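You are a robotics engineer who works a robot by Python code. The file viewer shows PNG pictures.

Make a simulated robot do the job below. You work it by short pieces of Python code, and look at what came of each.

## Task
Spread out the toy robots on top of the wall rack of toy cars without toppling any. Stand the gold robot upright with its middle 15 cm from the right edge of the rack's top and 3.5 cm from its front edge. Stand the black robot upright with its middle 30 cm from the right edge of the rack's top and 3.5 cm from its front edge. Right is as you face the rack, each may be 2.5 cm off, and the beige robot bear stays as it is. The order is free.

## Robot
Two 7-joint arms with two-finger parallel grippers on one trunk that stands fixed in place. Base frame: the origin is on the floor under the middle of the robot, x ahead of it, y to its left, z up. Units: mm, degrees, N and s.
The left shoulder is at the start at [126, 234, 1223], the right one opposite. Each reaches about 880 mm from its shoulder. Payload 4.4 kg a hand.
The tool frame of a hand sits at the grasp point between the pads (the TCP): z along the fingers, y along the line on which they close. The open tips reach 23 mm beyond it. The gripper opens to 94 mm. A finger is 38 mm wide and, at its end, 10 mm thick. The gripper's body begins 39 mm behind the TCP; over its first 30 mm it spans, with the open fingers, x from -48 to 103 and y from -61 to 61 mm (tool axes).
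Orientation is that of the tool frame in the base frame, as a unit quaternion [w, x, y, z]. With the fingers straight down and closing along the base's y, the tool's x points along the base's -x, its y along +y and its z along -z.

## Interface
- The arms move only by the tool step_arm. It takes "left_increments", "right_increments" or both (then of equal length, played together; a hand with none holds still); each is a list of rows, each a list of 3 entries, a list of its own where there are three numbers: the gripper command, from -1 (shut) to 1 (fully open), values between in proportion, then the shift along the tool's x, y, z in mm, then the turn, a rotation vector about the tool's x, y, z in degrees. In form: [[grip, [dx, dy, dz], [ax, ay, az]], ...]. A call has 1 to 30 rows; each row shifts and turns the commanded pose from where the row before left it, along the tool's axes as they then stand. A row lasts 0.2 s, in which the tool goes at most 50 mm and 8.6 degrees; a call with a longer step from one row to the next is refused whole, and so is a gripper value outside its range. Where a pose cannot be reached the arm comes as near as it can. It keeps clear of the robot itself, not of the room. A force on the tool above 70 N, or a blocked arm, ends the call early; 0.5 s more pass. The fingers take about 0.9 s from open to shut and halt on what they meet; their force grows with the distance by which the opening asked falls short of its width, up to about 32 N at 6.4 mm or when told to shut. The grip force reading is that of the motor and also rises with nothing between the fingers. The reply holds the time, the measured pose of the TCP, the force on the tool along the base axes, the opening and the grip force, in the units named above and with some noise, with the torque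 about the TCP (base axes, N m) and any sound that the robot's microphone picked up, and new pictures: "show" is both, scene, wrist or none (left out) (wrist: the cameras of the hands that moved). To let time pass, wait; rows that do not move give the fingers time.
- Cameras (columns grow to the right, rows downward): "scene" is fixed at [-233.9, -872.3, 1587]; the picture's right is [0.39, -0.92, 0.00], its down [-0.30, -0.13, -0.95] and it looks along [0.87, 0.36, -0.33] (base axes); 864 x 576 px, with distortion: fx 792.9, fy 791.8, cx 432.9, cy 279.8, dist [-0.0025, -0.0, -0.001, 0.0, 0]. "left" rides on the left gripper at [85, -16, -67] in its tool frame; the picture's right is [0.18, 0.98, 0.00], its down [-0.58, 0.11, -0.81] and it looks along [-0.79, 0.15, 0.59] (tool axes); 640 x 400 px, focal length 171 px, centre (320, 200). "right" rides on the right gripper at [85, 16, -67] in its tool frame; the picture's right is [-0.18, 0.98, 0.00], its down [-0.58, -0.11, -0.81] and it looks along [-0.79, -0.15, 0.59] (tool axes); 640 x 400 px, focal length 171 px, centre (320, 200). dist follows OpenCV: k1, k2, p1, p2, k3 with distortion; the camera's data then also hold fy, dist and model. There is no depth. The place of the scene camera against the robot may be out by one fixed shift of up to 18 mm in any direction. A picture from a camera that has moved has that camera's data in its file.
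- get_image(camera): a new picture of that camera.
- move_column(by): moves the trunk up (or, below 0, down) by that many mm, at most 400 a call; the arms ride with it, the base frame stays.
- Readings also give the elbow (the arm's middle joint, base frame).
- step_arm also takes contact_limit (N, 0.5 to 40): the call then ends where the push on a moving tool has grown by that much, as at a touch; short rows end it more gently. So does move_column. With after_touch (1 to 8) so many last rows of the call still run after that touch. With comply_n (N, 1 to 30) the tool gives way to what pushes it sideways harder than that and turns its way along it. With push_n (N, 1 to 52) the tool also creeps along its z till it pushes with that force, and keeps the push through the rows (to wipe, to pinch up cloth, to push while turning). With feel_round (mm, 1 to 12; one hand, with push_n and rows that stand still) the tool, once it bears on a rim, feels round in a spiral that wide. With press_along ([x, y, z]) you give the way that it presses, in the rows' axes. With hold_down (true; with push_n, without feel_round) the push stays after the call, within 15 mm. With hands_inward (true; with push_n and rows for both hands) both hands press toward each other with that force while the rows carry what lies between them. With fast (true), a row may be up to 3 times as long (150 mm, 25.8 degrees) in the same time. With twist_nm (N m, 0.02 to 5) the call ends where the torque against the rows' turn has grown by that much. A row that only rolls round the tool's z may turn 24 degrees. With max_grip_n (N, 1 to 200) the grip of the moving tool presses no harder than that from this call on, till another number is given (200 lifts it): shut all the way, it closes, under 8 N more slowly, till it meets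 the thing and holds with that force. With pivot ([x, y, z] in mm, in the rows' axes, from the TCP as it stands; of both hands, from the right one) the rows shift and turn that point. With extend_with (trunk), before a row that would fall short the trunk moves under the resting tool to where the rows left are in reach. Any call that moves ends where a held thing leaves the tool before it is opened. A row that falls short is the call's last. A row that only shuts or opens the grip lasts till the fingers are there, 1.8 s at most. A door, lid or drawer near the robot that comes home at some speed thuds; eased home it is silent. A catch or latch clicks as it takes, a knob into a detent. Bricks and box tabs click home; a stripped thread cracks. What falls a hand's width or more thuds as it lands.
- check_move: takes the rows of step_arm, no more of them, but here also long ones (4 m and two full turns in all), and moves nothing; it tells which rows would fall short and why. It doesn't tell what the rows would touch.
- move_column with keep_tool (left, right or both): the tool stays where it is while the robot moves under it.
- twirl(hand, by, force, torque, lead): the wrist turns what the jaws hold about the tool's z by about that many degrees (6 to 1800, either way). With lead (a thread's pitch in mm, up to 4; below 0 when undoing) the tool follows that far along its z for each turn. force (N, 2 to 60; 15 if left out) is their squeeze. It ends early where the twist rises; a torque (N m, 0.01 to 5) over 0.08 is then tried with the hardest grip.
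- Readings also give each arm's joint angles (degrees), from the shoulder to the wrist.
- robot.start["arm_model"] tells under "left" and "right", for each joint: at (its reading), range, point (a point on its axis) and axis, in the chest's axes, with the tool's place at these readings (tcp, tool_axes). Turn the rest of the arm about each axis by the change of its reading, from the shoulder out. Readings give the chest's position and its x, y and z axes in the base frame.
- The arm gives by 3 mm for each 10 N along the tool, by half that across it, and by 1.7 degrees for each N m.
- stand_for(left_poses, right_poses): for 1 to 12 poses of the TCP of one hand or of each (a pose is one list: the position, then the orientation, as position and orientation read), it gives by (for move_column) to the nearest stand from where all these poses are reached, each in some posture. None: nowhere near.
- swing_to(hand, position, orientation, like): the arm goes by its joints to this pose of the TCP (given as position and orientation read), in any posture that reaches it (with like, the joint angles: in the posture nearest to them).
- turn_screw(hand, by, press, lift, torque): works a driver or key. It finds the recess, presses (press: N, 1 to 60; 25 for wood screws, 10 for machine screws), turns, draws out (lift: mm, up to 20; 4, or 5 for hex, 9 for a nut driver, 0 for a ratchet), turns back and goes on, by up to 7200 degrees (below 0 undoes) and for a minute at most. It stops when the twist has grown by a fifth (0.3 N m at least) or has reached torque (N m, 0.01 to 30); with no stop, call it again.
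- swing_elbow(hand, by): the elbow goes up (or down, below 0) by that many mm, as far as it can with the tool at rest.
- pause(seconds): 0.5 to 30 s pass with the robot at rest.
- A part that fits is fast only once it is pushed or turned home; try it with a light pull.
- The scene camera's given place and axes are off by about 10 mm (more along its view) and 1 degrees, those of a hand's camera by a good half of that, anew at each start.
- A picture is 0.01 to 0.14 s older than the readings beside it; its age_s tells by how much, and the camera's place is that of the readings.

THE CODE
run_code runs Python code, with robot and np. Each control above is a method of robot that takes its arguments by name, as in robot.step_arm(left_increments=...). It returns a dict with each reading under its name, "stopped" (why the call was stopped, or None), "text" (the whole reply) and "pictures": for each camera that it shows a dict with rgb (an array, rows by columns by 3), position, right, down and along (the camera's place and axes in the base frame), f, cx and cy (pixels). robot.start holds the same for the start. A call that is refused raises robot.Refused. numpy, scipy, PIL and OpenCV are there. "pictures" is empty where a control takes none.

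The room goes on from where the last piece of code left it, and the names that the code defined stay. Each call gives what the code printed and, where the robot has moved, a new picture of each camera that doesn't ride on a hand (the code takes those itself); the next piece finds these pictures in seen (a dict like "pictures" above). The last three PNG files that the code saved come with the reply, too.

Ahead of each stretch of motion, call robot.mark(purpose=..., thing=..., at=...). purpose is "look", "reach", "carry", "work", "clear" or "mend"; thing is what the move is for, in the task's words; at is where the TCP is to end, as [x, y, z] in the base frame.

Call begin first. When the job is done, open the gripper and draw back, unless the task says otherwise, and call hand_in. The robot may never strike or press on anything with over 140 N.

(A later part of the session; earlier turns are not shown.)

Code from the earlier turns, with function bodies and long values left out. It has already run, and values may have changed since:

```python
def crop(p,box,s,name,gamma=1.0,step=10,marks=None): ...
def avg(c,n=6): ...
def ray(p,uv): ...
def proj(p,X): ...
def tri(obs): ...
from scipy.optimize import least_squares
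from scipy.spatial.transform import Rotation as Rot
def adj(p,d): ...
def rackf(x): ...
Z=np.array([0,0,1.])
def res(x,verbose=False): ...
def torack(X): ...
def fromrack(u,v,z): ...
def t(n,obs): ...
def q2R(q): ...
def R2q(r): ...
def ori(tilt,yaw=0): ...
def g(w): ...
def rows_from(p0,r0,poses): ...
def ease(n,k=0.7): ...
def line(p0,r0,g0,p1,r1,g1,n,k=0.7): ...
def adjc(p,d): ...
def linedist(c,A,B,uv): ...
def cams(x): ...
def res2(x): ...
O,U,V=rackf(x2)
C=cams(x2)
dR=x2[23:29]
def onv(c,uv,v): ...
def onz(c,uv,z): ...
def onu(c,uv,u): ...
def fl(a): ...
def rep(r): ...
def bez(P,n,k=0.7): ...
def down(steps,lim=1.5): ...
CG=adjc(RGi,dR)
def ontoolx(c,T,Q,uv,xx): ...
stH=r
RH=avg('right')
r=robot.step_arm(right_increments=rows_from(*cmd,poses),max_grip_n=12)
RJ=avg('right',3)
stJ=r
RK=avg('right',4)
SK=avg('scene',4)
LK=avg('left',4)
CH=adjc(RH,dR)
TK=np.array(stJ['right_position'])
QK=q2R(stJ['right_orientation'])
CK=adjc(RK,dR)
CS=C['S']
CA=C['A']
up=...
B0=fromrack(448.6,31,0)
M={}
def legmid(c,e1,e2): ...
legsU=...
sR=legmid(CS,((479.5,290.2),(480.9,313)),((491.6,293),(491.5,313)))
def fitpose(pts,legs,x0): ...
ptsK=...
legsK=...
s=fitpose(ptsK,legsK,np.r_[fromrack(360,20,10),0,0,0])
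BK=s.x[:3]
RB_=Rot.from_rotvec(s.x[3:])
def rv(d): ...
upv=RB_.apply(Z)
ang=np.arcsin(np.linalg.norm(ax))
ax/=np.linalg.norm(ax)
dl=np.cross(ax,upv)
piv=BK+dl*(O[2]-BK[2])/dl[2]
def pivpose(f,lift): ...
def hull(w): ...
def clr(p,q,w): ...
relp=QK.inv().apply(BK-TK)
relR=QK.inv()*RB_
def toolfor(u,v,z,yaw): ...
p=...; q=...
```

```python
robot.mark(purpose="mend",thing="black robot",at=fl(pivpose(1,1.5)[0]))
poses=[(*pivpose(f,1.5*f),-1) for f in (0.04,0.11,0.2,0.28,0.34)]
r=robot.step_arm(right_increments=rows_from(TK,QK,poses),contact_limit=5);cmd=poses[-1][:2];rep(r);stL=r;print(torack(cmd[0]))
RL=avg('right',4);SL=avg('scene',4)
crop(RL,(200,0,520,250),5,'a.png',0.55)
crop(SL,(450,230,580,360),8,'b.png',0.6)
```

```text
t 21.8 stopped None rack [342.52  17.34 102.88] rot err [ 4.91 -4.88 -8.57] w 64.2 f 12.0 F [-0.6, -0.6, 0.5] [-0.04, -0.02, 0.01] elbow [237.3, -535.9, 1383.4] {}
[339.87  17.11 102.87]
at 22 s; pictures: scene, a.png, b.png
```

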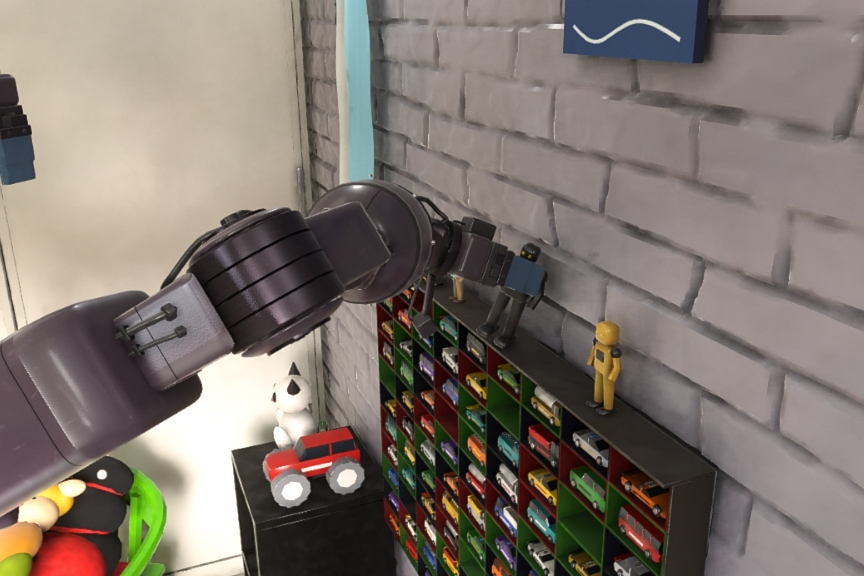

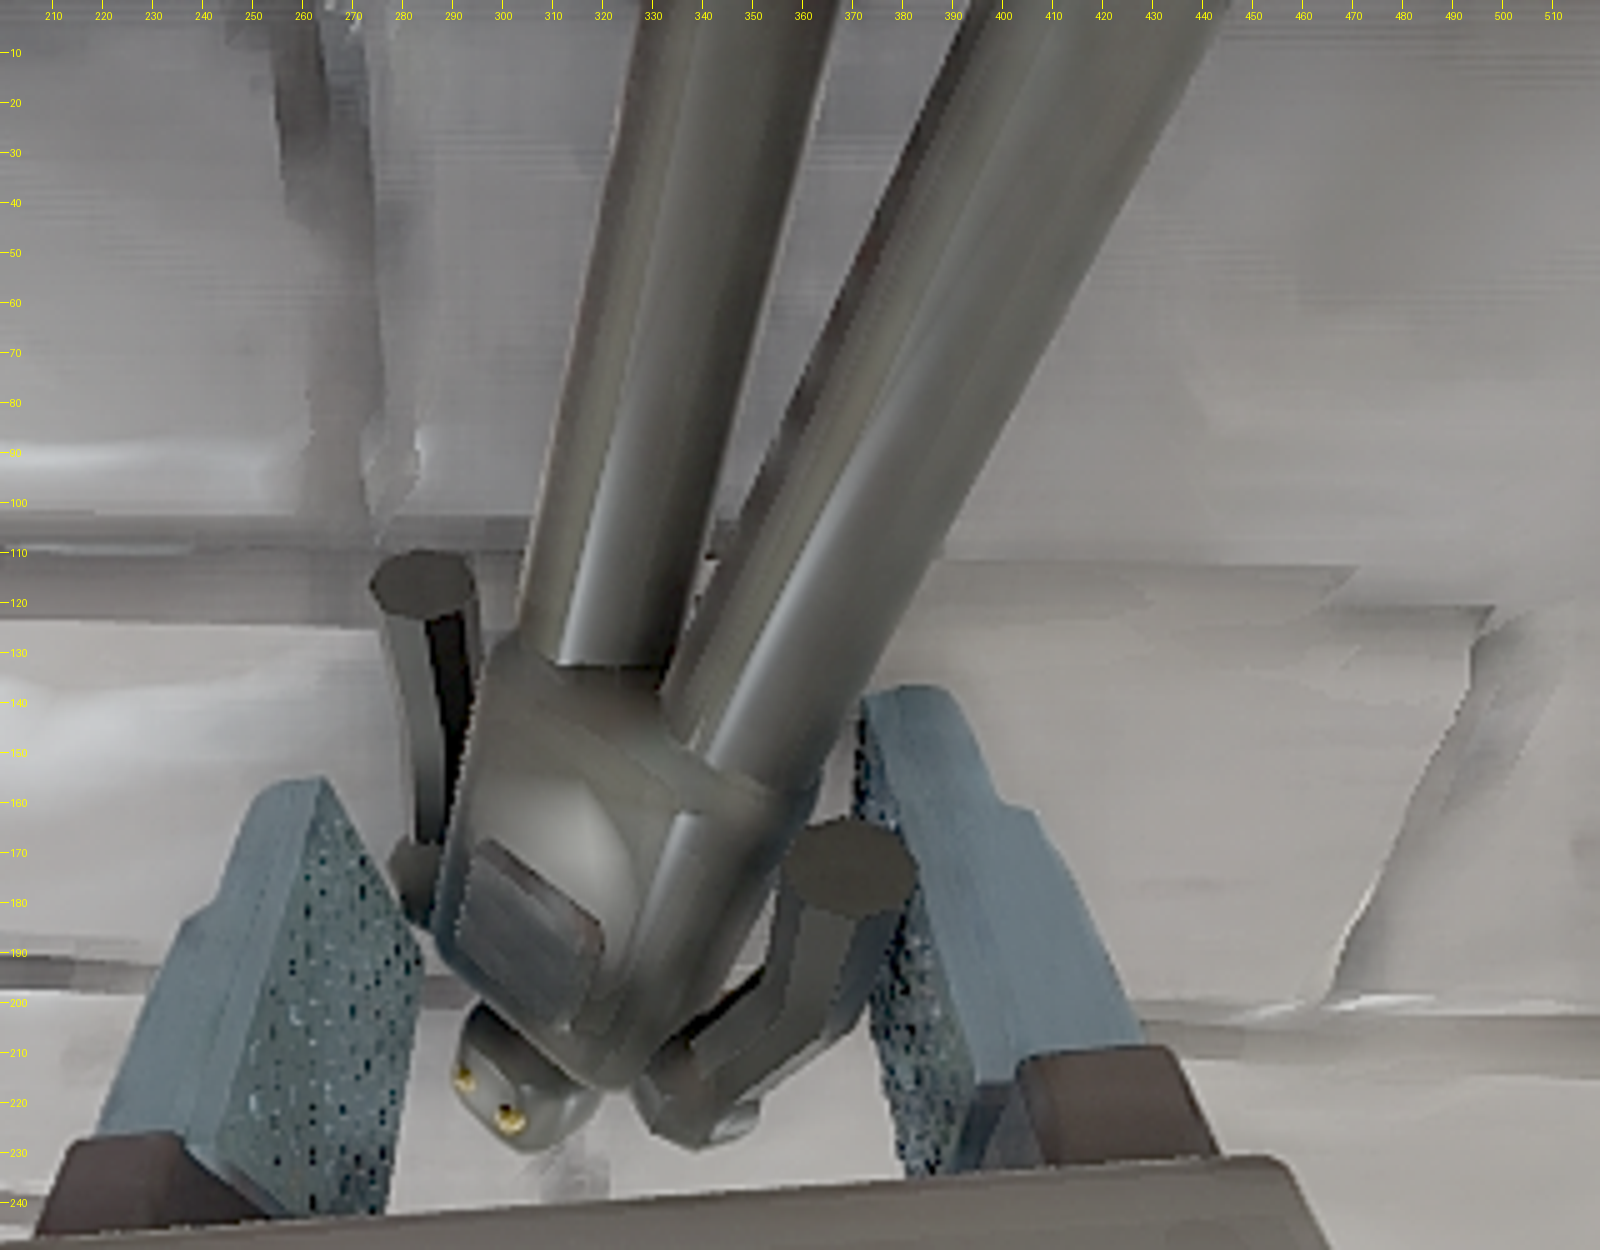

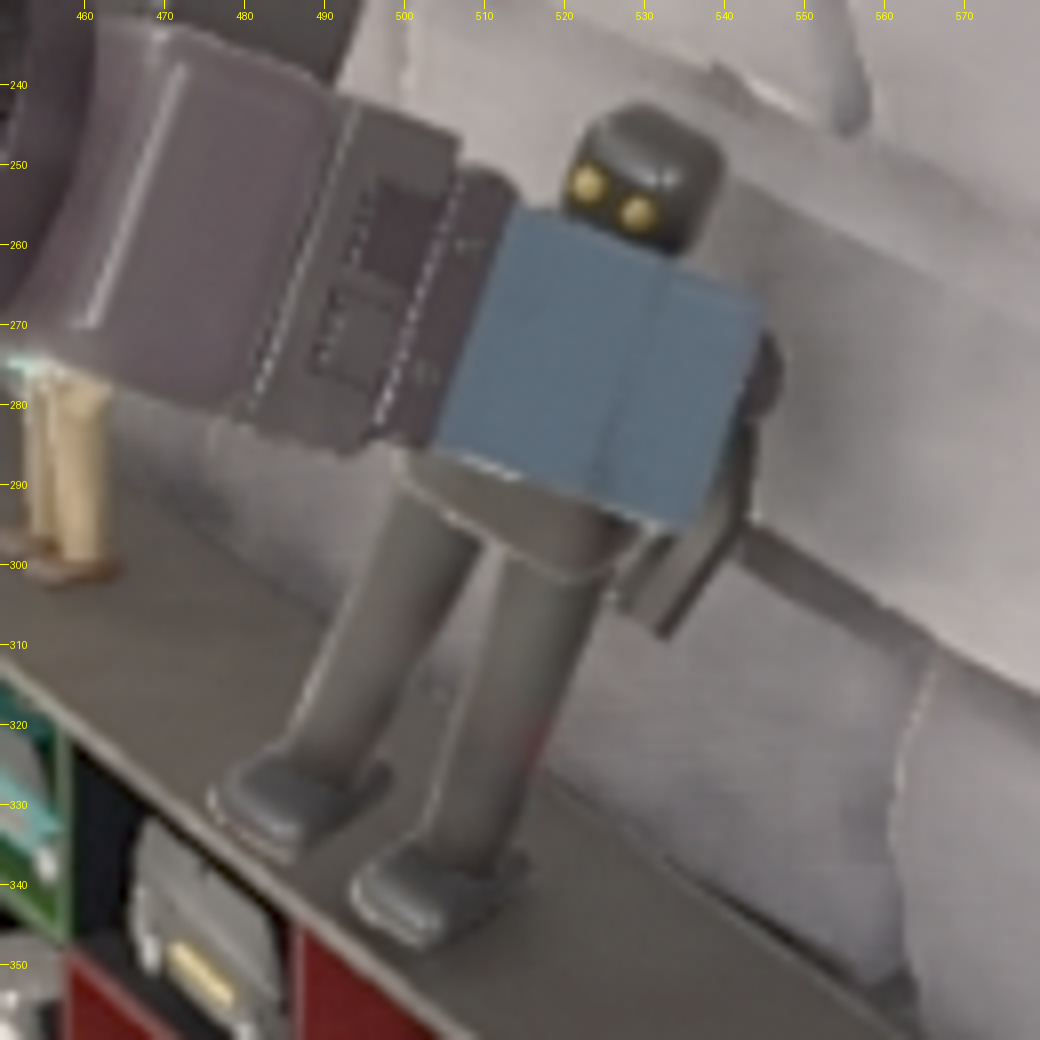

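```python
TL=np.array(stL['right_position']);QL=q2R(stL['right_orientation']);CL=adjc(RL,dR)
ptsL=[('eyeR',CL,(292.3,215.3),1),('eyeL',CL,(301.5,223.3),1),('handR',CL,(283.9,116.3),1),('handL',CL,(370.1,172.9),1),('c1',CL,(296.9,168.1),2),('c2',CL,(320.1,185.1),2),('c3',CL,(312.9,205.5),2),('c4',CL,(291.3,187.5),2),
('eyeL',CS,(523,252.5),.6),('eyeR',CS,(529.3,256),.6),('head',CS,(530,252),1),('handR',CS,(529.5,307),1)]
legsL=[('R',legmid(CL,((328.1,0),(303.5,121.5)),((367.1,0),(337.9,117.5)))),('L',legmid(CL,((393.9,0),(337.5,124.5)),((445.9,0),(372.5,135.5)))),
('R',legmid(CS,((511.6,300.8),(502.6,332.6)),((524.5,304.5),(513.5,335.1)))),('L',legmid(CS,((498.5,292),(486,320.1)),((509.5,298.9),(496.8,322.6))))]
def show(s,T,Q,w):
    B=s.x[:3];Rb=Rot.from_rotvec(s.x[3:]);u_=Rb.apply(Z)
    print('rms',np.sqrt(np.mean(s.fun**2)),'base',torack(B),'tilt',np.degrees(np.arccos(u_[2])),'up',rv(u_),'left',rv(Rb.apply(U)),'back',rv(Rb.apply(V)))
    for n in ('handR','handL','head','shR','shL'):
        X=B+Rb.apply(M[n]);print(n,torack(X),'tool',Q.inv().apply(X-T))
    for c in ((-19,-11,119),(-11,-10,121),(31,0,90),(0,0,75),(-24.5,-22,0),(-24.5,18,0),(24.5,-22,0),(24.5,18,0)):
        X=B+Rb.apply(U*c[0]+V*c[1]+Z*c[2]);print(c,torack(X),Q.inv().apply(X-T))
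    for xx in (-18,-9,0,9,18): print('right finger tip edge in body',xx,rv(Rb.inv().apply(T+Q.apply([xx,-w/2,22.5])-B)))
    return B,Rb
sK=s
show(sK,TK,QK,69.1)
sL=fitpose(ptsL,legsL,sK.x);BL,RbL=show(sL,TL,QL,64.2)
print('in-hand turn',np.degrees(((QL.inv()*RbL)*(QK.inv()*RB_).inv()).as_rotvec()), 'body',rv(np.degrees(((QK.inv()*RB_).inv()*(QL.inv()*RbL)).as_rotvec())))
print(QK.inv().apply(RK['position']-TK),QL.inv().apply(RL['position']-TL))
q=robot.get_image(camera='right');print(q['text'],q['taken'])
crop(q['pictures']['right'],(200,0,520,250),5,'a.png',0.55)
```

```text
rms 0.9522919147954968 base [366.03  18.74  13.37] tilt 32.85635696363266 up [-0.49  0.23  0.84] left [ 0.76 -0.35  0.54] back [ 0.42  0.91 -0.  ]
handR [306.06  39.63  54.82] tool [ 32.05 -16.14  34.69]
handL [353.28  18.08  88.1 ] tool [14.13 31.27 -0.43]
head [300.85  49.45 123.95] tool [-32.78 -21.03   8.7 ]
shR [290.89  53.28  93.51] tool [ -8.34 -31.14  27.16]
shL [330.66  34.57 121.89] tool [-23.47   8.79  -3.07]
(-19, -11, 119) [288.5   42.96 103.07] [-11.48 -33.48  13.44]
(-11, -10, 121) [294.04  41.51 109.08] [-15.95 -27.91   9.2 ]
(31, 0, 90) [345.49  28.61 105.79] [-6.49 23.55 -0.15]
(0, 0, 75) [329.22  36.07  76.38] [15.23  7.13 20.93]
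(-24.5, -22, 0) [338.08   7.42   0.15] [95.61 15.67 34.16]
(-24.5, 18, 0) [354.93  43.69   0.02] [77.68 32.47 65.73]
(24.5, -22, 0) [375.45  -9.85  26.74] [81.31 53.18  6.07]
(24.5, 18, 0) [392.3   26.43  26.61] [63.38 69.99 37.63]
right finger tip edge in body -18 [-23.12  -1.38 123.03]
right finger tip edge in body -9 [-25.74  -5.41 115.43]
right finger tip edge in body 0 [-28.37  -9.45 107.82]
right finger tip edge in body 9 [-30.99 -13.48 100.22]
right finger tip edge in body 18 [-33.62 -17.52  92.61]
rms 0.9661782467452377 base [364.85  12.38   9.67] tilt 20.26609651355794 up [-0.29  0.19  0.94] left [ 0.78 -0.52  0.35] back [0.55 0.83 0.  ]
handR [317.36  36.01  63.87] tool [ 30.71 -17.97  35.17]
handL [365.77   4.22  85.04] tool [17.96 25.87 -6.27]
head [326.25  37.81 133.3 ] tool [-33.36 -21.09   7.11]
shR [311.73  46.7  105.9 ] tool [-10.48 -30.65  27.74]
shL [352.48  19.34 124.03] tool [-21.24   6.21  -7.81]
(-19, -11, 119) [309.49  35.7  114.71] [-13.33 -34.44  14.28]
(-11, -10, 121) [315.72  32.77 119.36] [-17.18 -29.12   9.2 ]
(31, 0, 90) [363.05  13.44 104.84] [-3.22 19.87 -5.97]
(0, 0, 75) [343.15  26.65  80.03] [16.34  4.6  17.92]
(-24.5, -22, 0) [333.55   6.73   1.16] [96.64  8.52 33.57]
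(-24.5, 18, 0) [355.63  40.08   1.21] [79.07 30.5  62.  ]
(24.5, -22, 0) [371.87 -18.66  18.14] [86.45 43.19  0.47]
(24.5, 18, 0) [393.95  14.69  18.18] [68.88 65.16 28.91]
right finger tip edge in body -18 [-21.92  -1.82 120.42]
right finger tip edge in body -9 [-23.79  -5.78 112.56]
right finger tip edge in body 0 [-25.66  -9.73 104.69]
right finger tip edge in body 9 [-27.54 -13.68  96.83]
right finger tip edge in body 18 [-29.41 -17.64  88.96]
in-hand turn [-7.15 -2.27 -4.57] body [ 2.97 -1.36  8.16]
[ 83.42  17.12 -68.77] [ 83.34  13.77 -68.57]
taken
at 22 s; pictures: a.png
```

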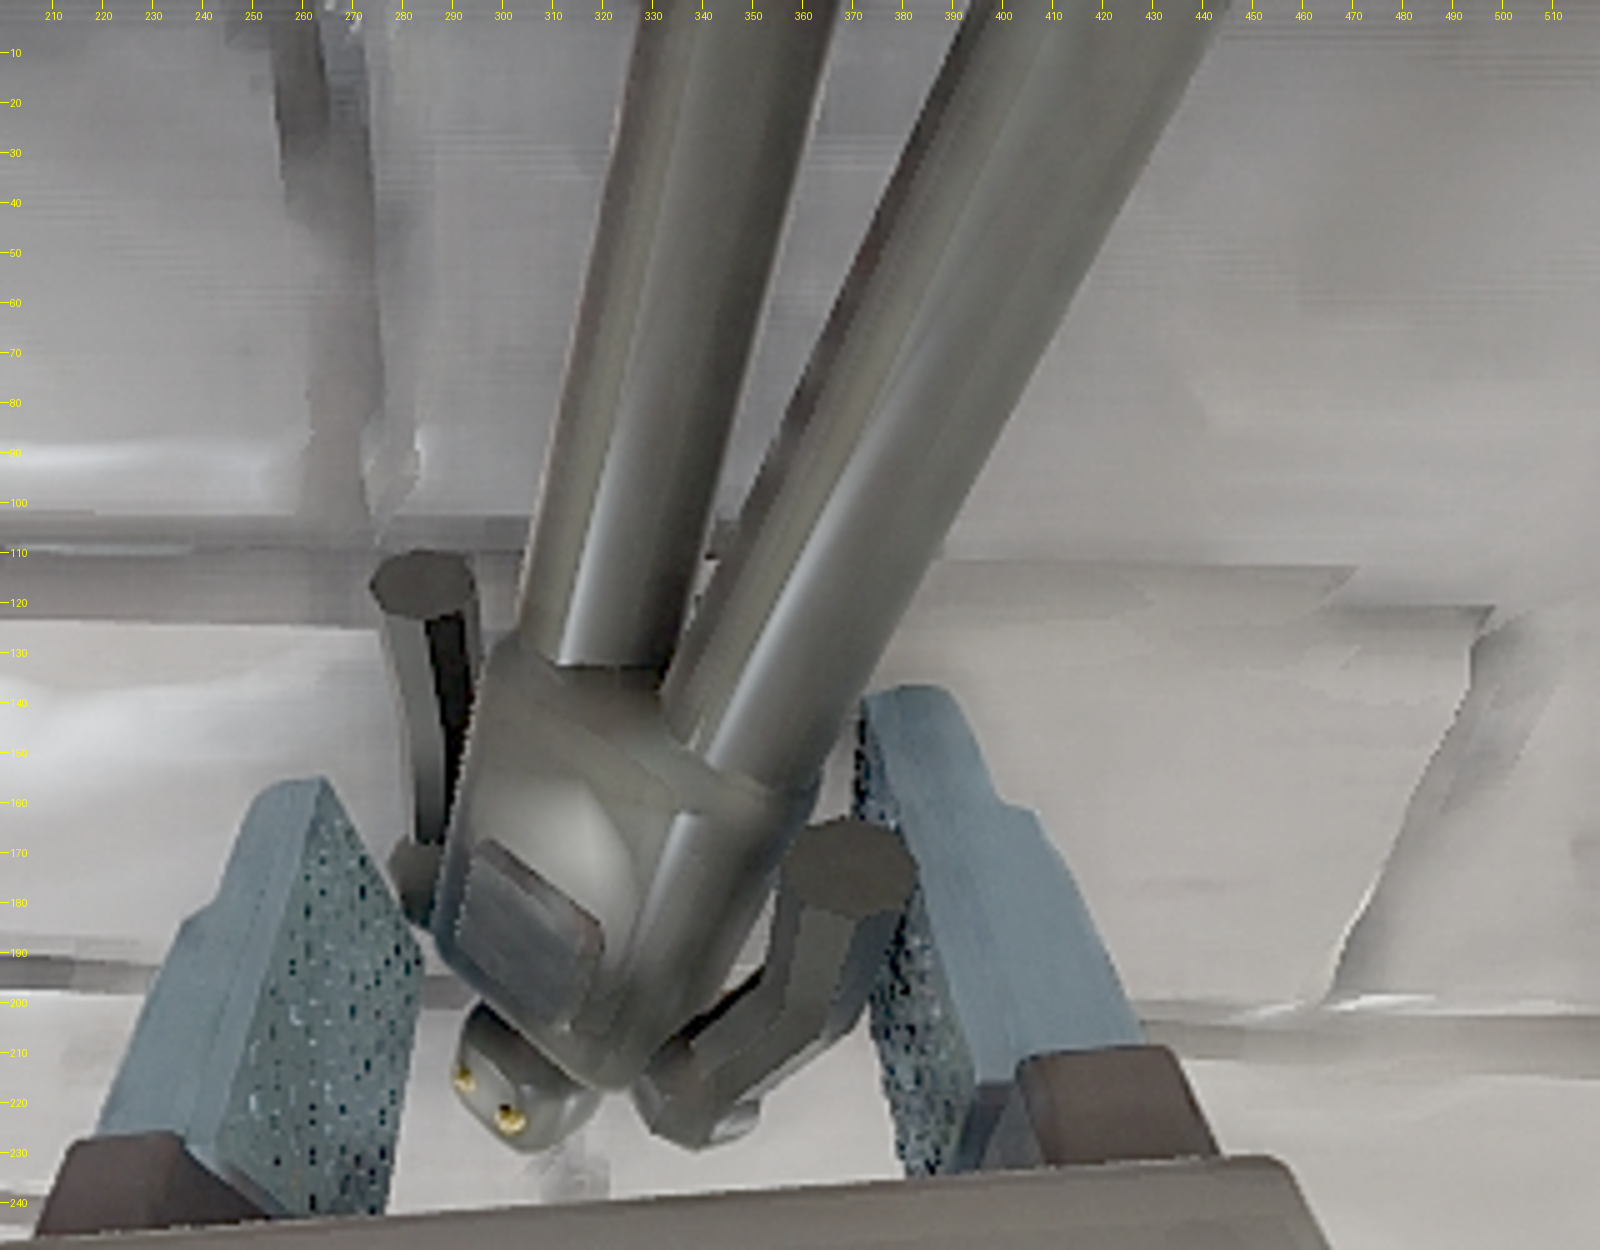

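```python
def setpiv(B,Rb,z0=0):
    upv=Rb.apply(Z);ax=np.cross(upv,Z);ang=np.arcsin(np.linalg.norm(ax));ax/=np.linalg.norm(ax)
    dl=np.cross(ax,upv);return ax,ang,B+dl*(O[2]+z0-B[2])/dl[2]
ax,ang,piv=setpiv(BL,RbL,1.0);print(np.degrees(ang),torack(piv))
c0=cmd
def pp(f,sh):
    Rr=Rot.from_rotvec(ax*ang*f);return piv+Rr.apply(c0[0]-piv)+sh,Rr*c0[1]
GH=g(60.8)
poses=[(*pp(0.5*s,(V*3+Z*0.5)*s),GH) for s in ease(4,0.4)]
r=robot.step_arm(right_increments=rows_from(*cmd,poses),contact_limit=5);cmd=poses[-1][:2];rep(r);stM=r;print(torack(cmd[0]))
RM=avg('right',2);SM=avg('scene',2)
crop(RM,(200,0,520,250),5,'a.png',0.55)
crop(SM,(450,230,580,360),8,'b.png',0.6)
```

```text
20.26609651355797 [345.23  25.29   1.  ]
t 23.0 stopped None rack [355.58  10.59 101.28] rot err [  9.34 -10.32 -15.88] w 64.2 f 12.2 F [0.2, 0.3, -0.1] [0.08, -0.05, 0.0] elbow [255.9, -522.1, 1393.1] {}
[354.84  10.26 101.78]
at 23 s; pictures: scene, a.png, b.png
```

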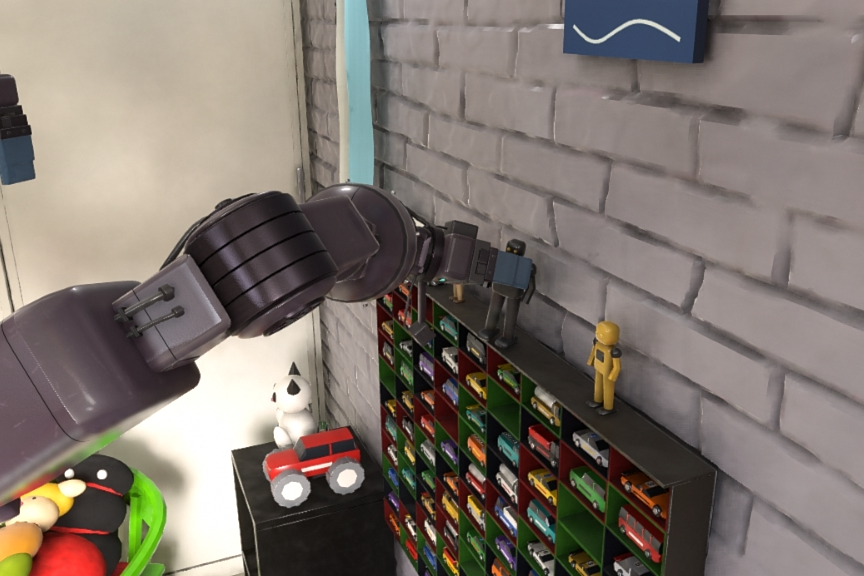

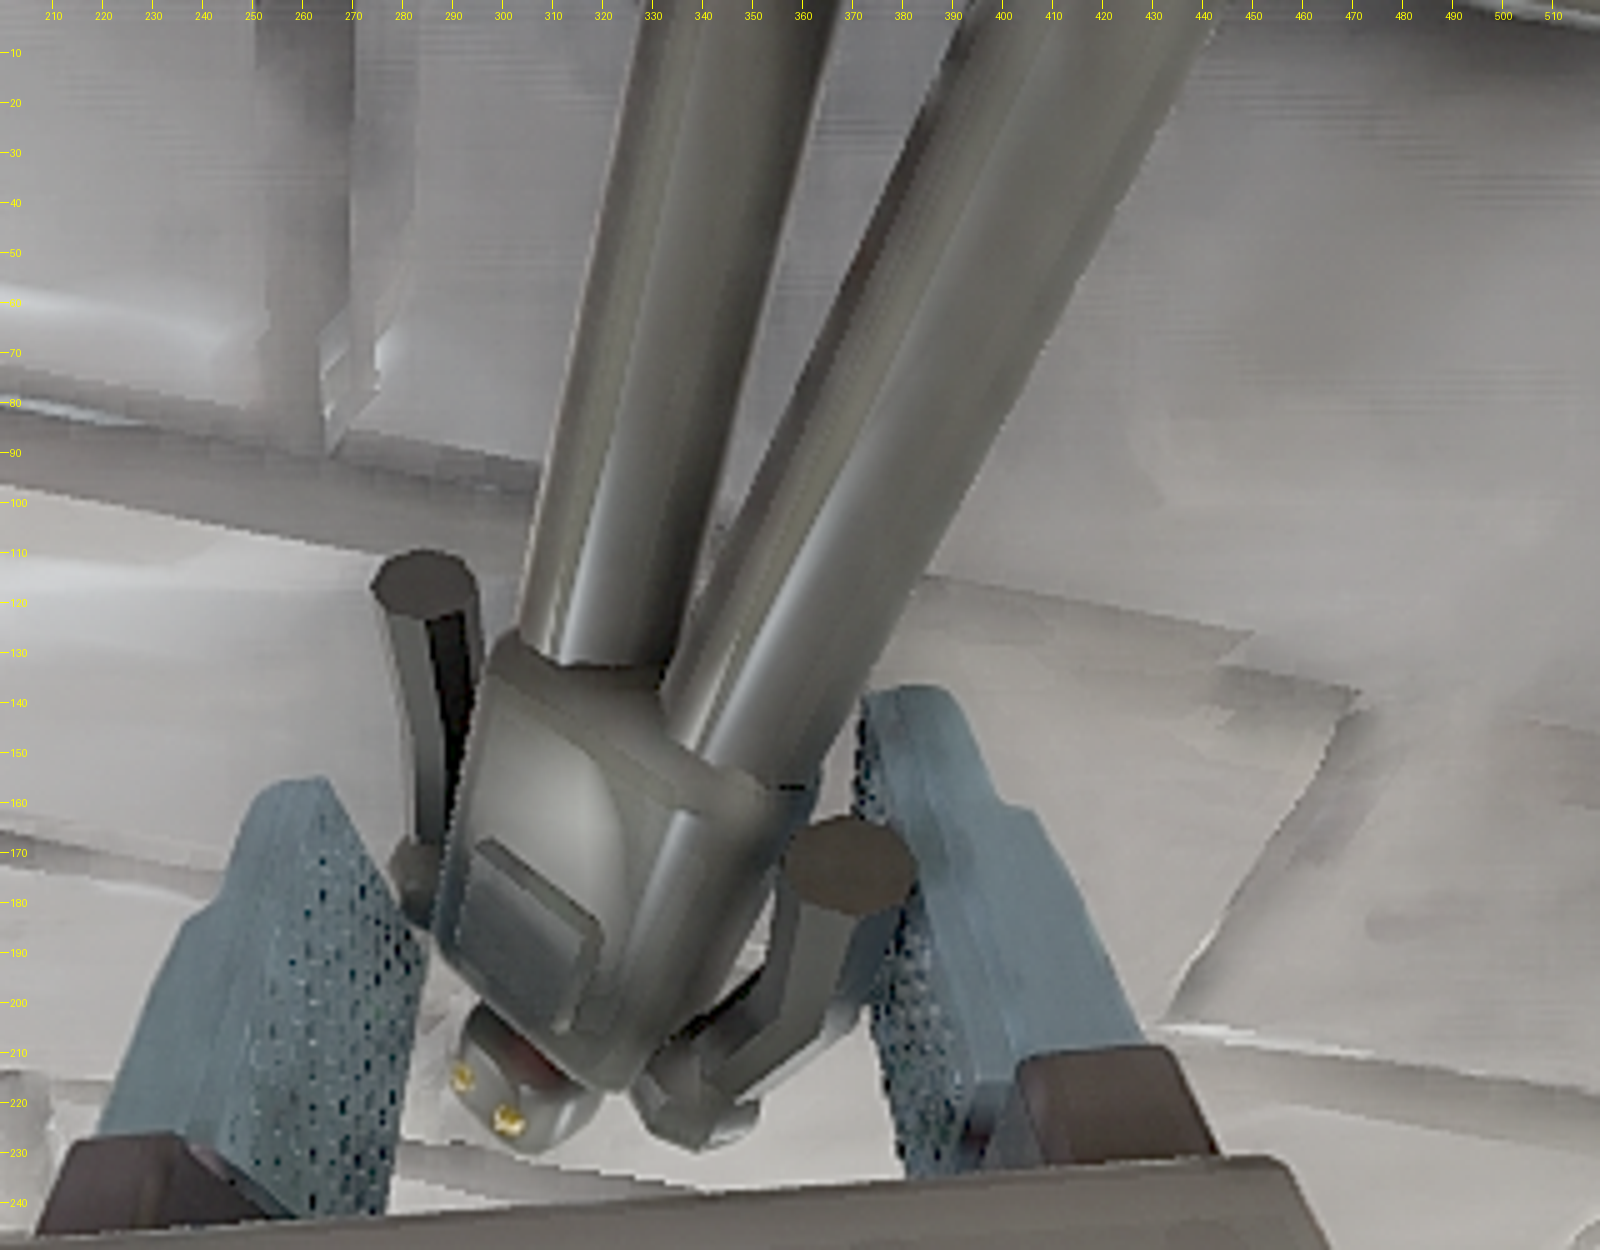

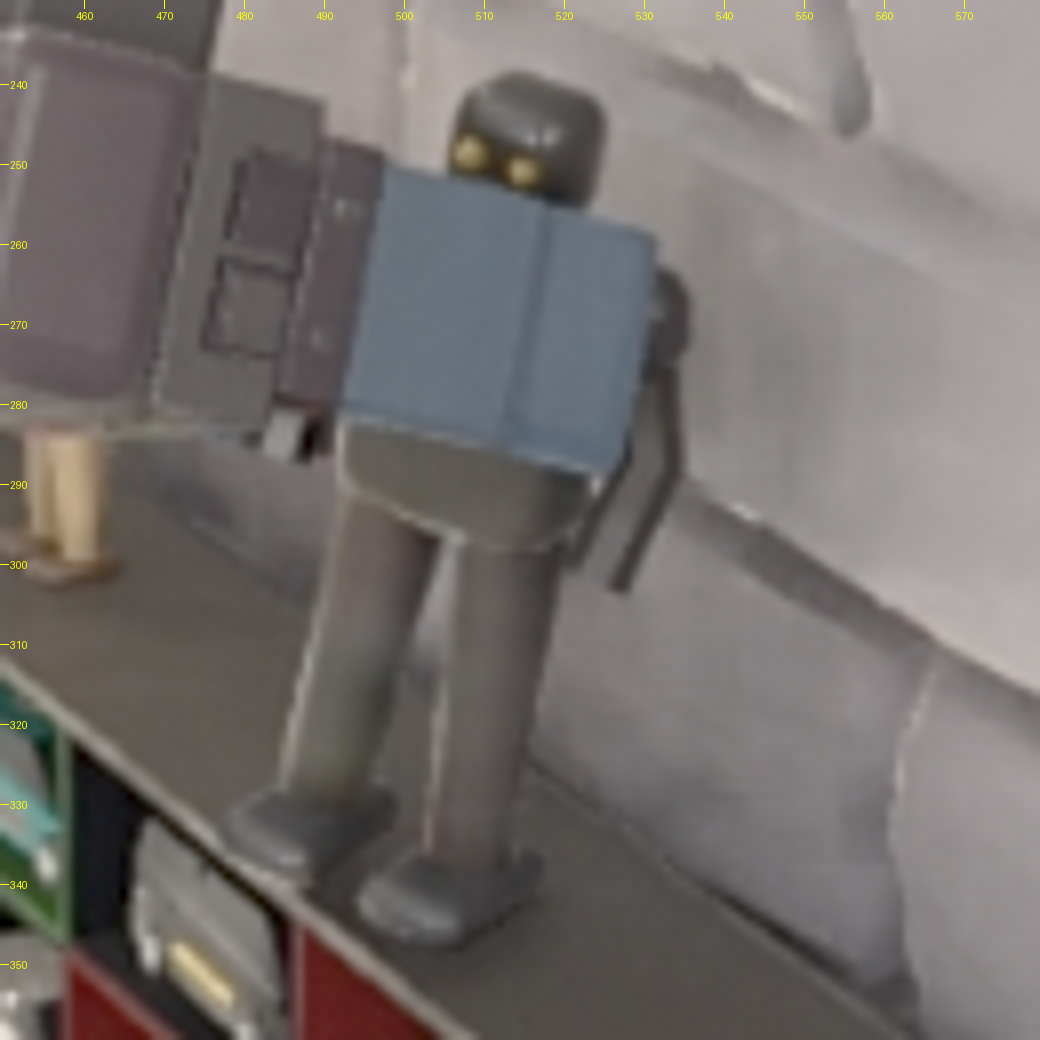

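```python
CM=adjc(RM,dR)
ptsM=[('eyeR',CM,(291.9,214.9),1),('eyeL',CM,(301.1,223.5),1),('handR',CM,(284.1,116.3),1),('handL',CM,(369.9,172.5),1),('c1',CM,(296.9,168.1),2),('c2',CM,(320.1,185.1),2),('c3',CM,(312.9,205.5),2),('c4',CM,(291.3,187.5),2),
('eyeL',CS,(508.1,248.5),.6),('eyeR',CS,(514.6,250.8),.6),('head',CS,(515.5,247.4),1),('handR',CS,(524.1,302),1)]
legsM=[('R',legmid(CM,((328.5,0),(303.5,121.5)),((367.5,0),(337.9,117.5)))),('L',legmid(CM,((393.1,0),(337.5,124.5)),((445.5,0),(372.5,135.5)))),
('R',legmid(CS,((505.8,300.8),(502.6,334.5)),((519.8,300.8),(513.9,334.5)))),('L',legmid(CS,((491.8,294.5),(484.8,325.8)),((504.3,298.9),(496.8,326.4))))]
sM=fitpose(ptsM,legsM,sL.x);BM,RbM=show(sM,cmd[0],cmd[1],64.2)
relp=cmd[1].inv().apply(BM-cmd[0]);relR=cmd[1].inv()*RbM
print(relp,c0[1].inv().apply(BL-c0[0]),np.degrees((relR.inv()*c0[1].inv()*RbL).as_rotvec()))
for yaw in (10,15,20,25,33):
    p,q=toolfor(300,34,0,yaw);print(yaw,torack(p),clr(p,q,80),rv(q.apply([0,0,1])),rv(q.apply([0,1,0])))
    poses=line(*cmd,GH,p,q,GH,8)+[(p-q.apply([0,0,90]),q,1)]
    print(robot.check_move(right_increments=rows_from(*cmd,poses))['text'])
print(stM['right_joint angles'])
```

```text
rms 0.9418826718618063 base [365.06  14.63   5.7 ] tilt 10.00183166682256 up [-0.15  0.09  0.98] left [ 0.82 -0.55  0.17] back [0.56 0.83 0.  ]
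handR [326.28  32.45  68.39] tool [ 30.56 -16.04  35.09]
handL [376.89  -1.17  78.9 ] tool [18.11 27.75 -6.49]
head [345.25  27.19 135.58] tool [-33.32 -19.17   6.6 ]
shR [326.98  38.78 111.66] tool [-10.59 -28.71  27.41]
shL [369.62   9.85 120.74] tool [-21.08   8.1   -8.27]
(-19, -11, 119) [325.93  26.93 119.54] [-13.35 -32.52  13.93]
(-11, -10, 121) [332.73  23.57 122.91] [-17.16 -27.2    8.81]
(31, 0, 90) [377.21   5.98  99.72] [-3.07 21.76 -6.33]
(0, 0, 75) [354.05  21.58  79.56] [16.32  6.52 17.71]
(-24.5, -22, 0) [332.79   9.78   1.35] [96.51 10.42 33.91]
(-24.5, 18, 0) [355.03  43.02   1.53] [78.76 32.45 62.18]
(24.5, -22, 0) [372.88 -17.09   9.85] [86.57 45.04  0.69]
(24.5, 18, 0) [395.12  16.16  10.04] [68.81 67.07 28.97]
right finger tip edge in body -18 [-23.57  -2.65 121.14]
right finger tip edge in body -9 [-25.39  -6.64 113.29]
right finger tip edge in body 0 [-27.22 -10.64 105.43]
right finger tip edge in body 9 [-29.05 -14.63  97.58]
right finger tip edge in body 18 [-30.87 -18.63  89.72]
[81.77 39.85 32.85] [81.34 40.51 32.79] [ 0.23  0.04 -0.3 ]
10 [309.01  23.41  95.71] max v 70.7 (fingers 70.7) max u 408.2 min u 251.6 min z over rack 52.3 [-0.54  0.81 -0.2 ] [ 0.79  0.42 -0.44]
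every row is in reach
15 [308.05  22.66  95.71] max v 67.0 (fingers 67.0) max u 405.9 min u 244.1 min z over rack 52.3 [-0.47  0.86 -0.2 ] [ 0.83  0.35 -0.44]
every row is in reach
20 [307.03  22.    95.71] max v 63.0 (fingers 63.0) max u 402.7 min u 235.2 min z over rack 52.3 [-0.4  0.9 -0.2] [ 0.85  0.28 -0.44]
every row is in reach
25 [305.96  21.43  95.71] max v 58.8 (fingers 58.8) max u 398.8 min u 226.7 min z over rack 52.3 [-0.32  0.93 -0.2 ] [ 0.87  0.2  -0.44]
every row is in reach
33 [304.15  20.73  95.71] max v 51.7 (fingers 51.7) max u 391.0 min u 214.4 min z over rack 52.3 [-0.18  0.96 -0.2 ] [ 0.89  0.08 -0.44]
every row is in reach
[-34.4, 132.3, 36.8, 89.9, 47.3, -64.4, 80.0]
at 23 s; pictures: scene
```

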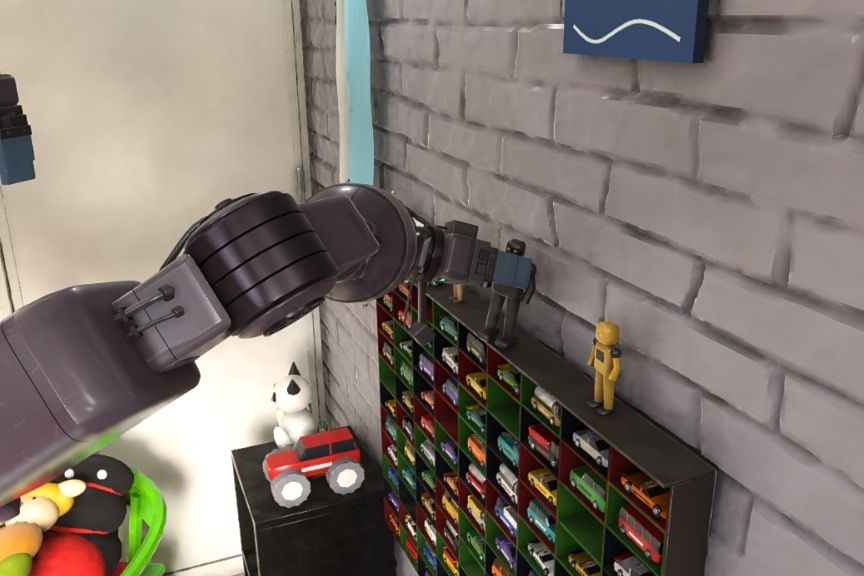

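```python
pF,qF=toolfor(300,30.5,0,22)
robot.mark(purpose="carry",thing="black robot",at=fl(pF))
n=9;b0=torack(BM)
pts=bez([b0,(358,24,9),(335,30,7.5),(300,30.5,5.5)],n,0.5);ss=ease(n,0.5)
u_=RbM.apply(Z);a_=np.cross(Z,u_);tv=a_/np.linalg.norm(a_)*np.arcsin(np.linalg.norm(a_))
y0=np.degrees((Rot.from_rotvec(-tv)*RbM).as_rotvec()[2])
poses=[]
for b,s_ in zip(pts,ss):
    Rb=Rot.from_rotvec(tv*max(0,1-s_/0.7))*Rot.from_rotvec(Z*np.radians(y0+(22-y0)*s_))
    q=Rb*relR.inv();p=fromrack(*b)-q.apply(relp);poses.append((p,q,GH))
    F=np.array([torack(fromrack(*b)+Rb.apply(U*a+V*c)) for a in (-24.5,24.5) for c in (-22,18)])
    print(b,torack(p),clr(p,q,64),F[:,1].max().round(1),F[:,2].min().round(1))
    assert F[:,1].max()<59 and F[:,2].min()>2
r=robot.step_arm(right_increments=rows_from(*cmd,poses),contact_limit=5);cmd=poses[-1][:2];rep(r);stN=r;print(torack(cmd[0]))
RN=avg('right',3);SN=avg('scene',4);LN=avg('left',4)
crop(RN,(200,0,520,250),5,'a.png',0.55)
crop(SN,(480,235,610,375),8,'b.png',0.6,marks=[proj(CS,fromrack(300,30.5,z)) for z in (0,5.5,137.5)])
```

```text
[361.59  18.05   6.74] [353.04  12.8  102.93] max v 42.7 (fingers 42.7) max u 435.2 min u 271.0 min z over rack 65.2 46.3 2.9
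[355.64  21.58   7.43] [349.42  15.13 103.73] max v 46.0 (fingers 46.0) max u 433.5 min u 267.6 min z over rack 65.5 49.7 4.2
[347.8   24.56   7.64] [344.39  16.66 103.97] max v 48.6 (fingers 48.6) max u 430.6 min u 262.8 min z over rack 65.2 52.4 5.1
[338.85  26.84   7.48] [338.53  17.35 103.73] max v 50.4 (fingers 50.4) max u 427.0 min u 257.4 min z over rack 64.5 54.4 5.8
[329.47  28.44   7.11] [332.33  17.34 103.15] max v 51.6 (fingers 51.6) max u 423.0 min u 251.7 min z over rack 63.5 55.6 6.3
[320.3   29.49   6.65] [326.16  16.87 102.36] max v 52.3 (fingers 52.3) max u 418.7 min u 246.2 min z over rack 62.5 56.3 6.6
[311.95  30.09   6.18] [318.12  17.63 101.9 ] max v 54.0 (fingers 54.0) max u 411.6 min u 240.2 min z over rack 62.0 56.5 6.2
[304.99  30.39   5.79] [311.41  18.05 101.5 ] max v 55.1 (fingers 55.1) max u 405.6 min u 235.3 min z over rack 61.6 56.5 5.8
[300.   30.5   5.5] [306.61  18.26 101.21] max v 55.9 (fingers 55.9) max u 401.3 min u 231.7 min z over rack 61.3 56.4 5.5
t 25.5 stopped None rack [305.82  16.96  99.78] rot err [ 24.03 -12.96 -18.73] w 64.2 f 11.8 F [-0.6, -0.3, -0.7] [0.01, -0.01, -0.02] elbow [257.3, -518.9, 1392.4] {}
[306.61  18.26 101.21]
at 26 s; pictures: scene, a.png, b.png
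```

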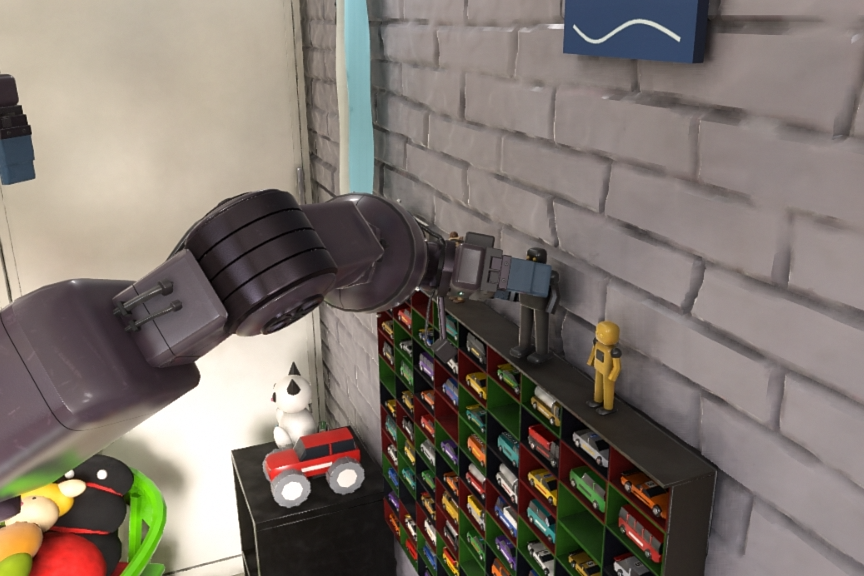

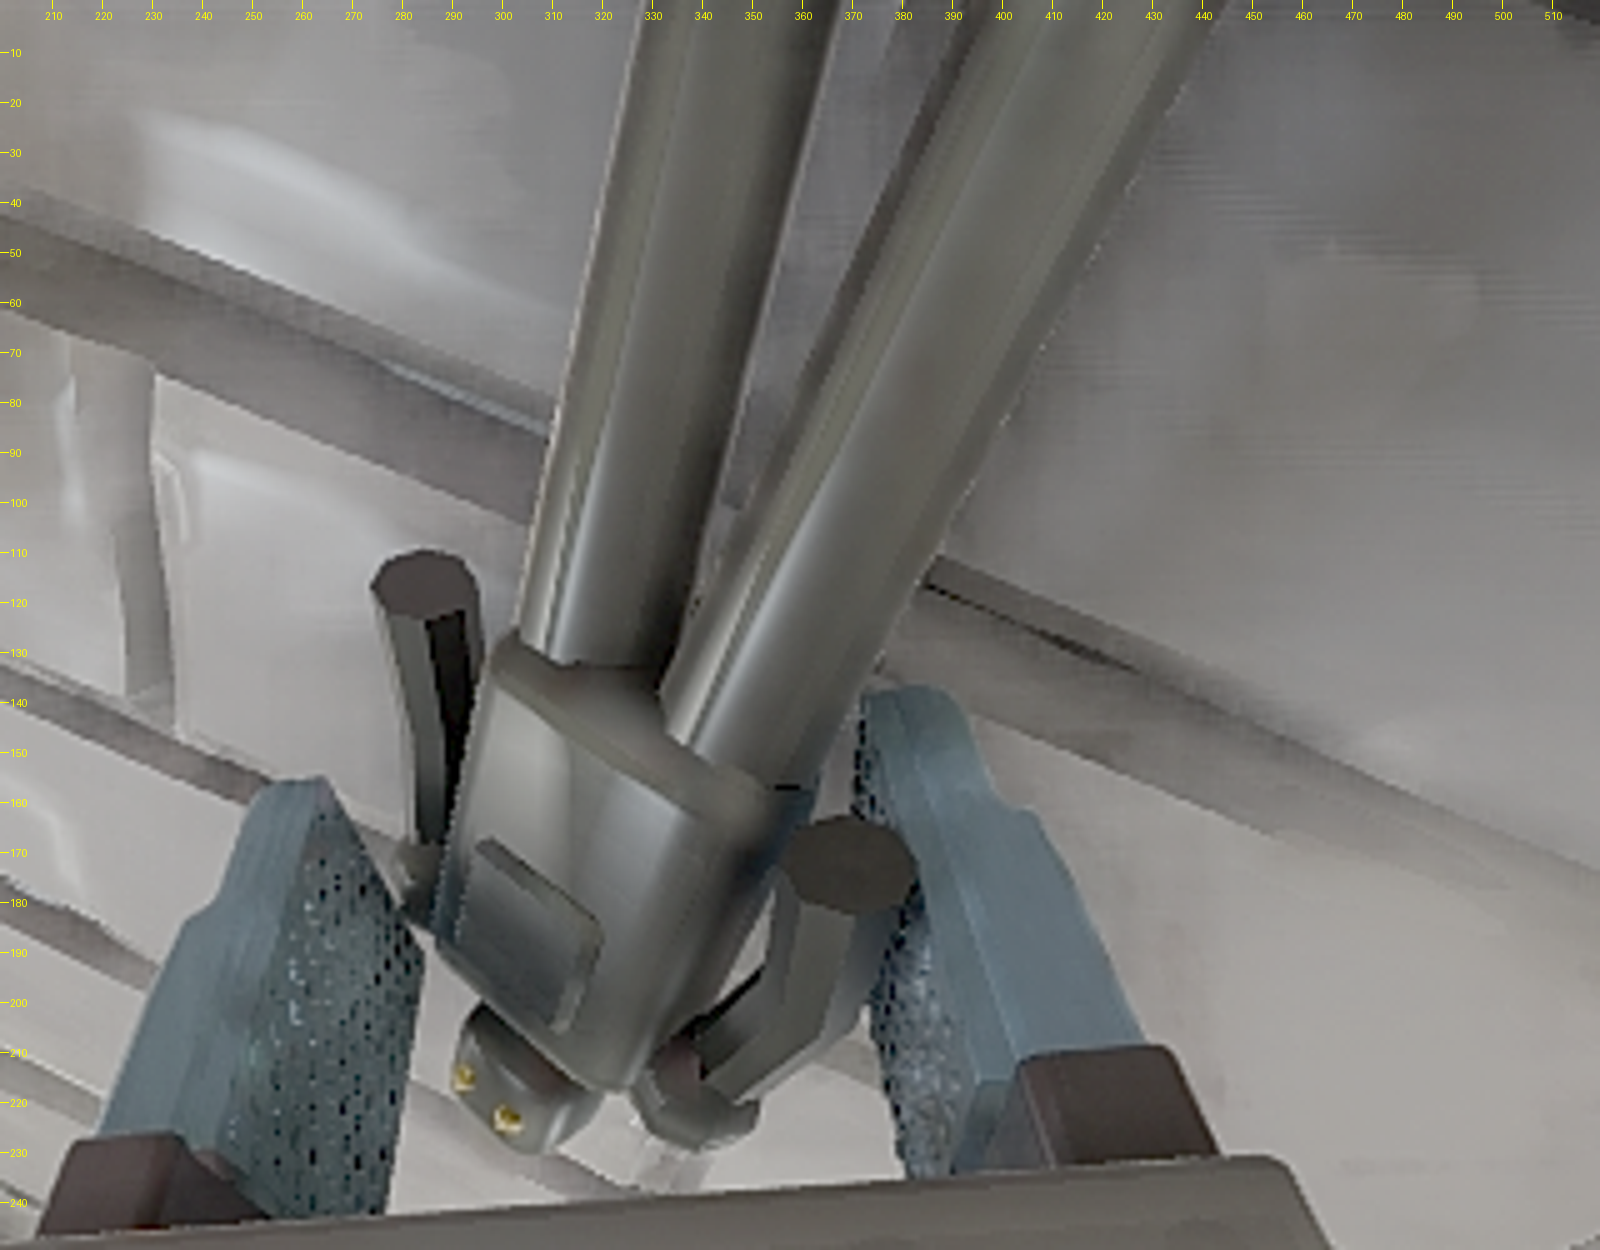

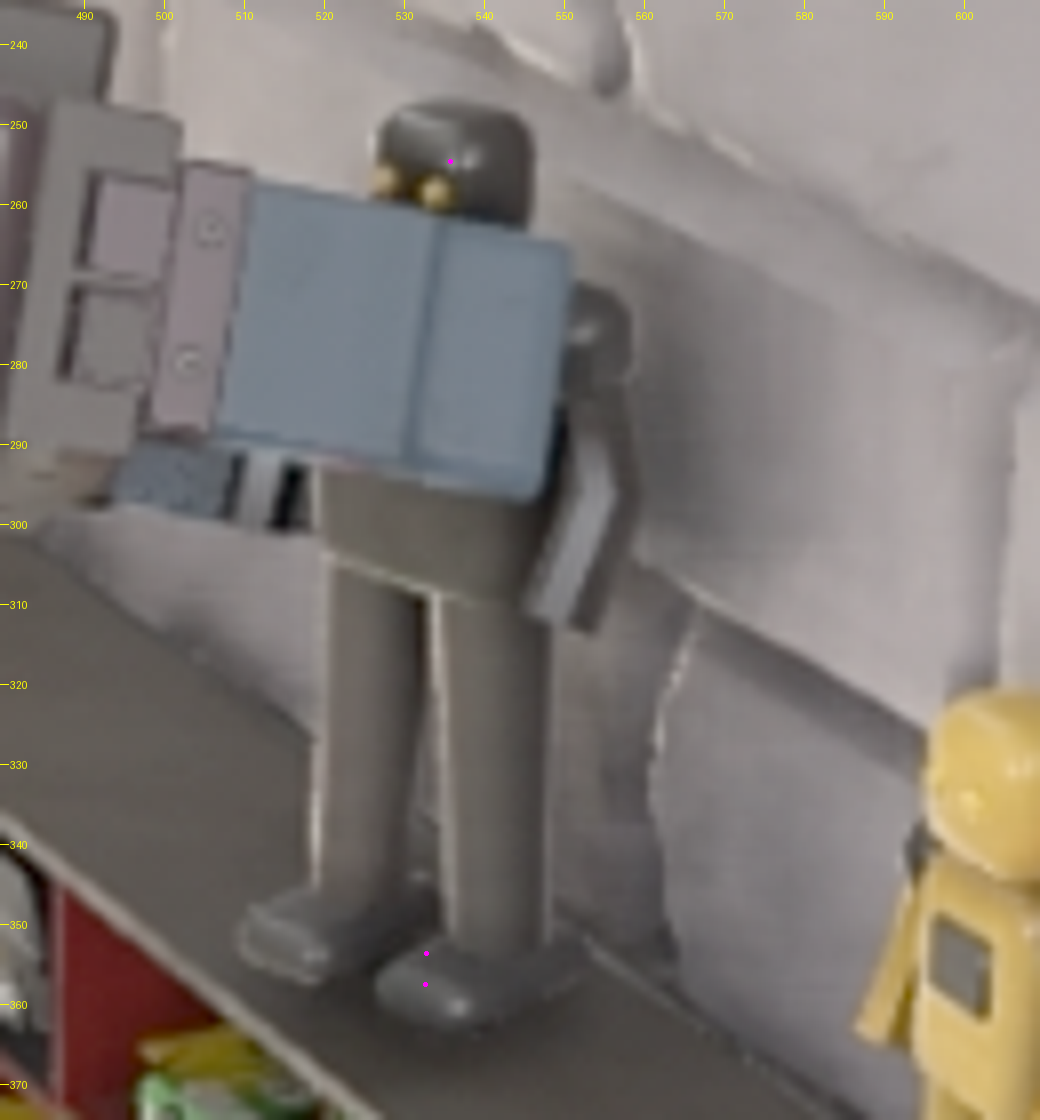

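```python
d=cmd[1].inv().apply([0,0,-1.])
r=robot.step_arm(right_increments=[[GH,fl(d*s_),[0,0,0]] for s_ in (1.6,1.2,0.8,0.7,0.6,0.6,0.6,0.6)],contact_limit=1.5);rep(r);stO=r
RO=avg('right',3);SO=avg('scene',4);LO=avg('left',4)
print(rv(RO['position']-RN['position']))
crop(RO,(200,0,520,250),5,'a.png',0.55)
crop(SO,(480,235,610,375),8,'b.png',0.6,marks=[proj(CS,fromrack(300,30.5,z)) for z in (0,132)])
crop(LO,(0,100,150,220),8,'c.png',0.55)
```

```text
t 27.2 stopped stopped in row 6 (right hand): the force on the tool changed by as much as was asked; the commanded pose now lies on the row's line, as far along as the tool got rack [307.23  17.09  96.88] rot err [ 24.28 -13.06 -18.7 ] w 64.2 f 12.5 F [-0.5, 0.7, -0.2] [-0.05, -0.07, -0.02] elbow [260.6, -520.2, 1393.1] {}
[ 0.99  0.7  -5.2 ]
at 27 s; pictures: scene, a.png, b.png, c.png
```

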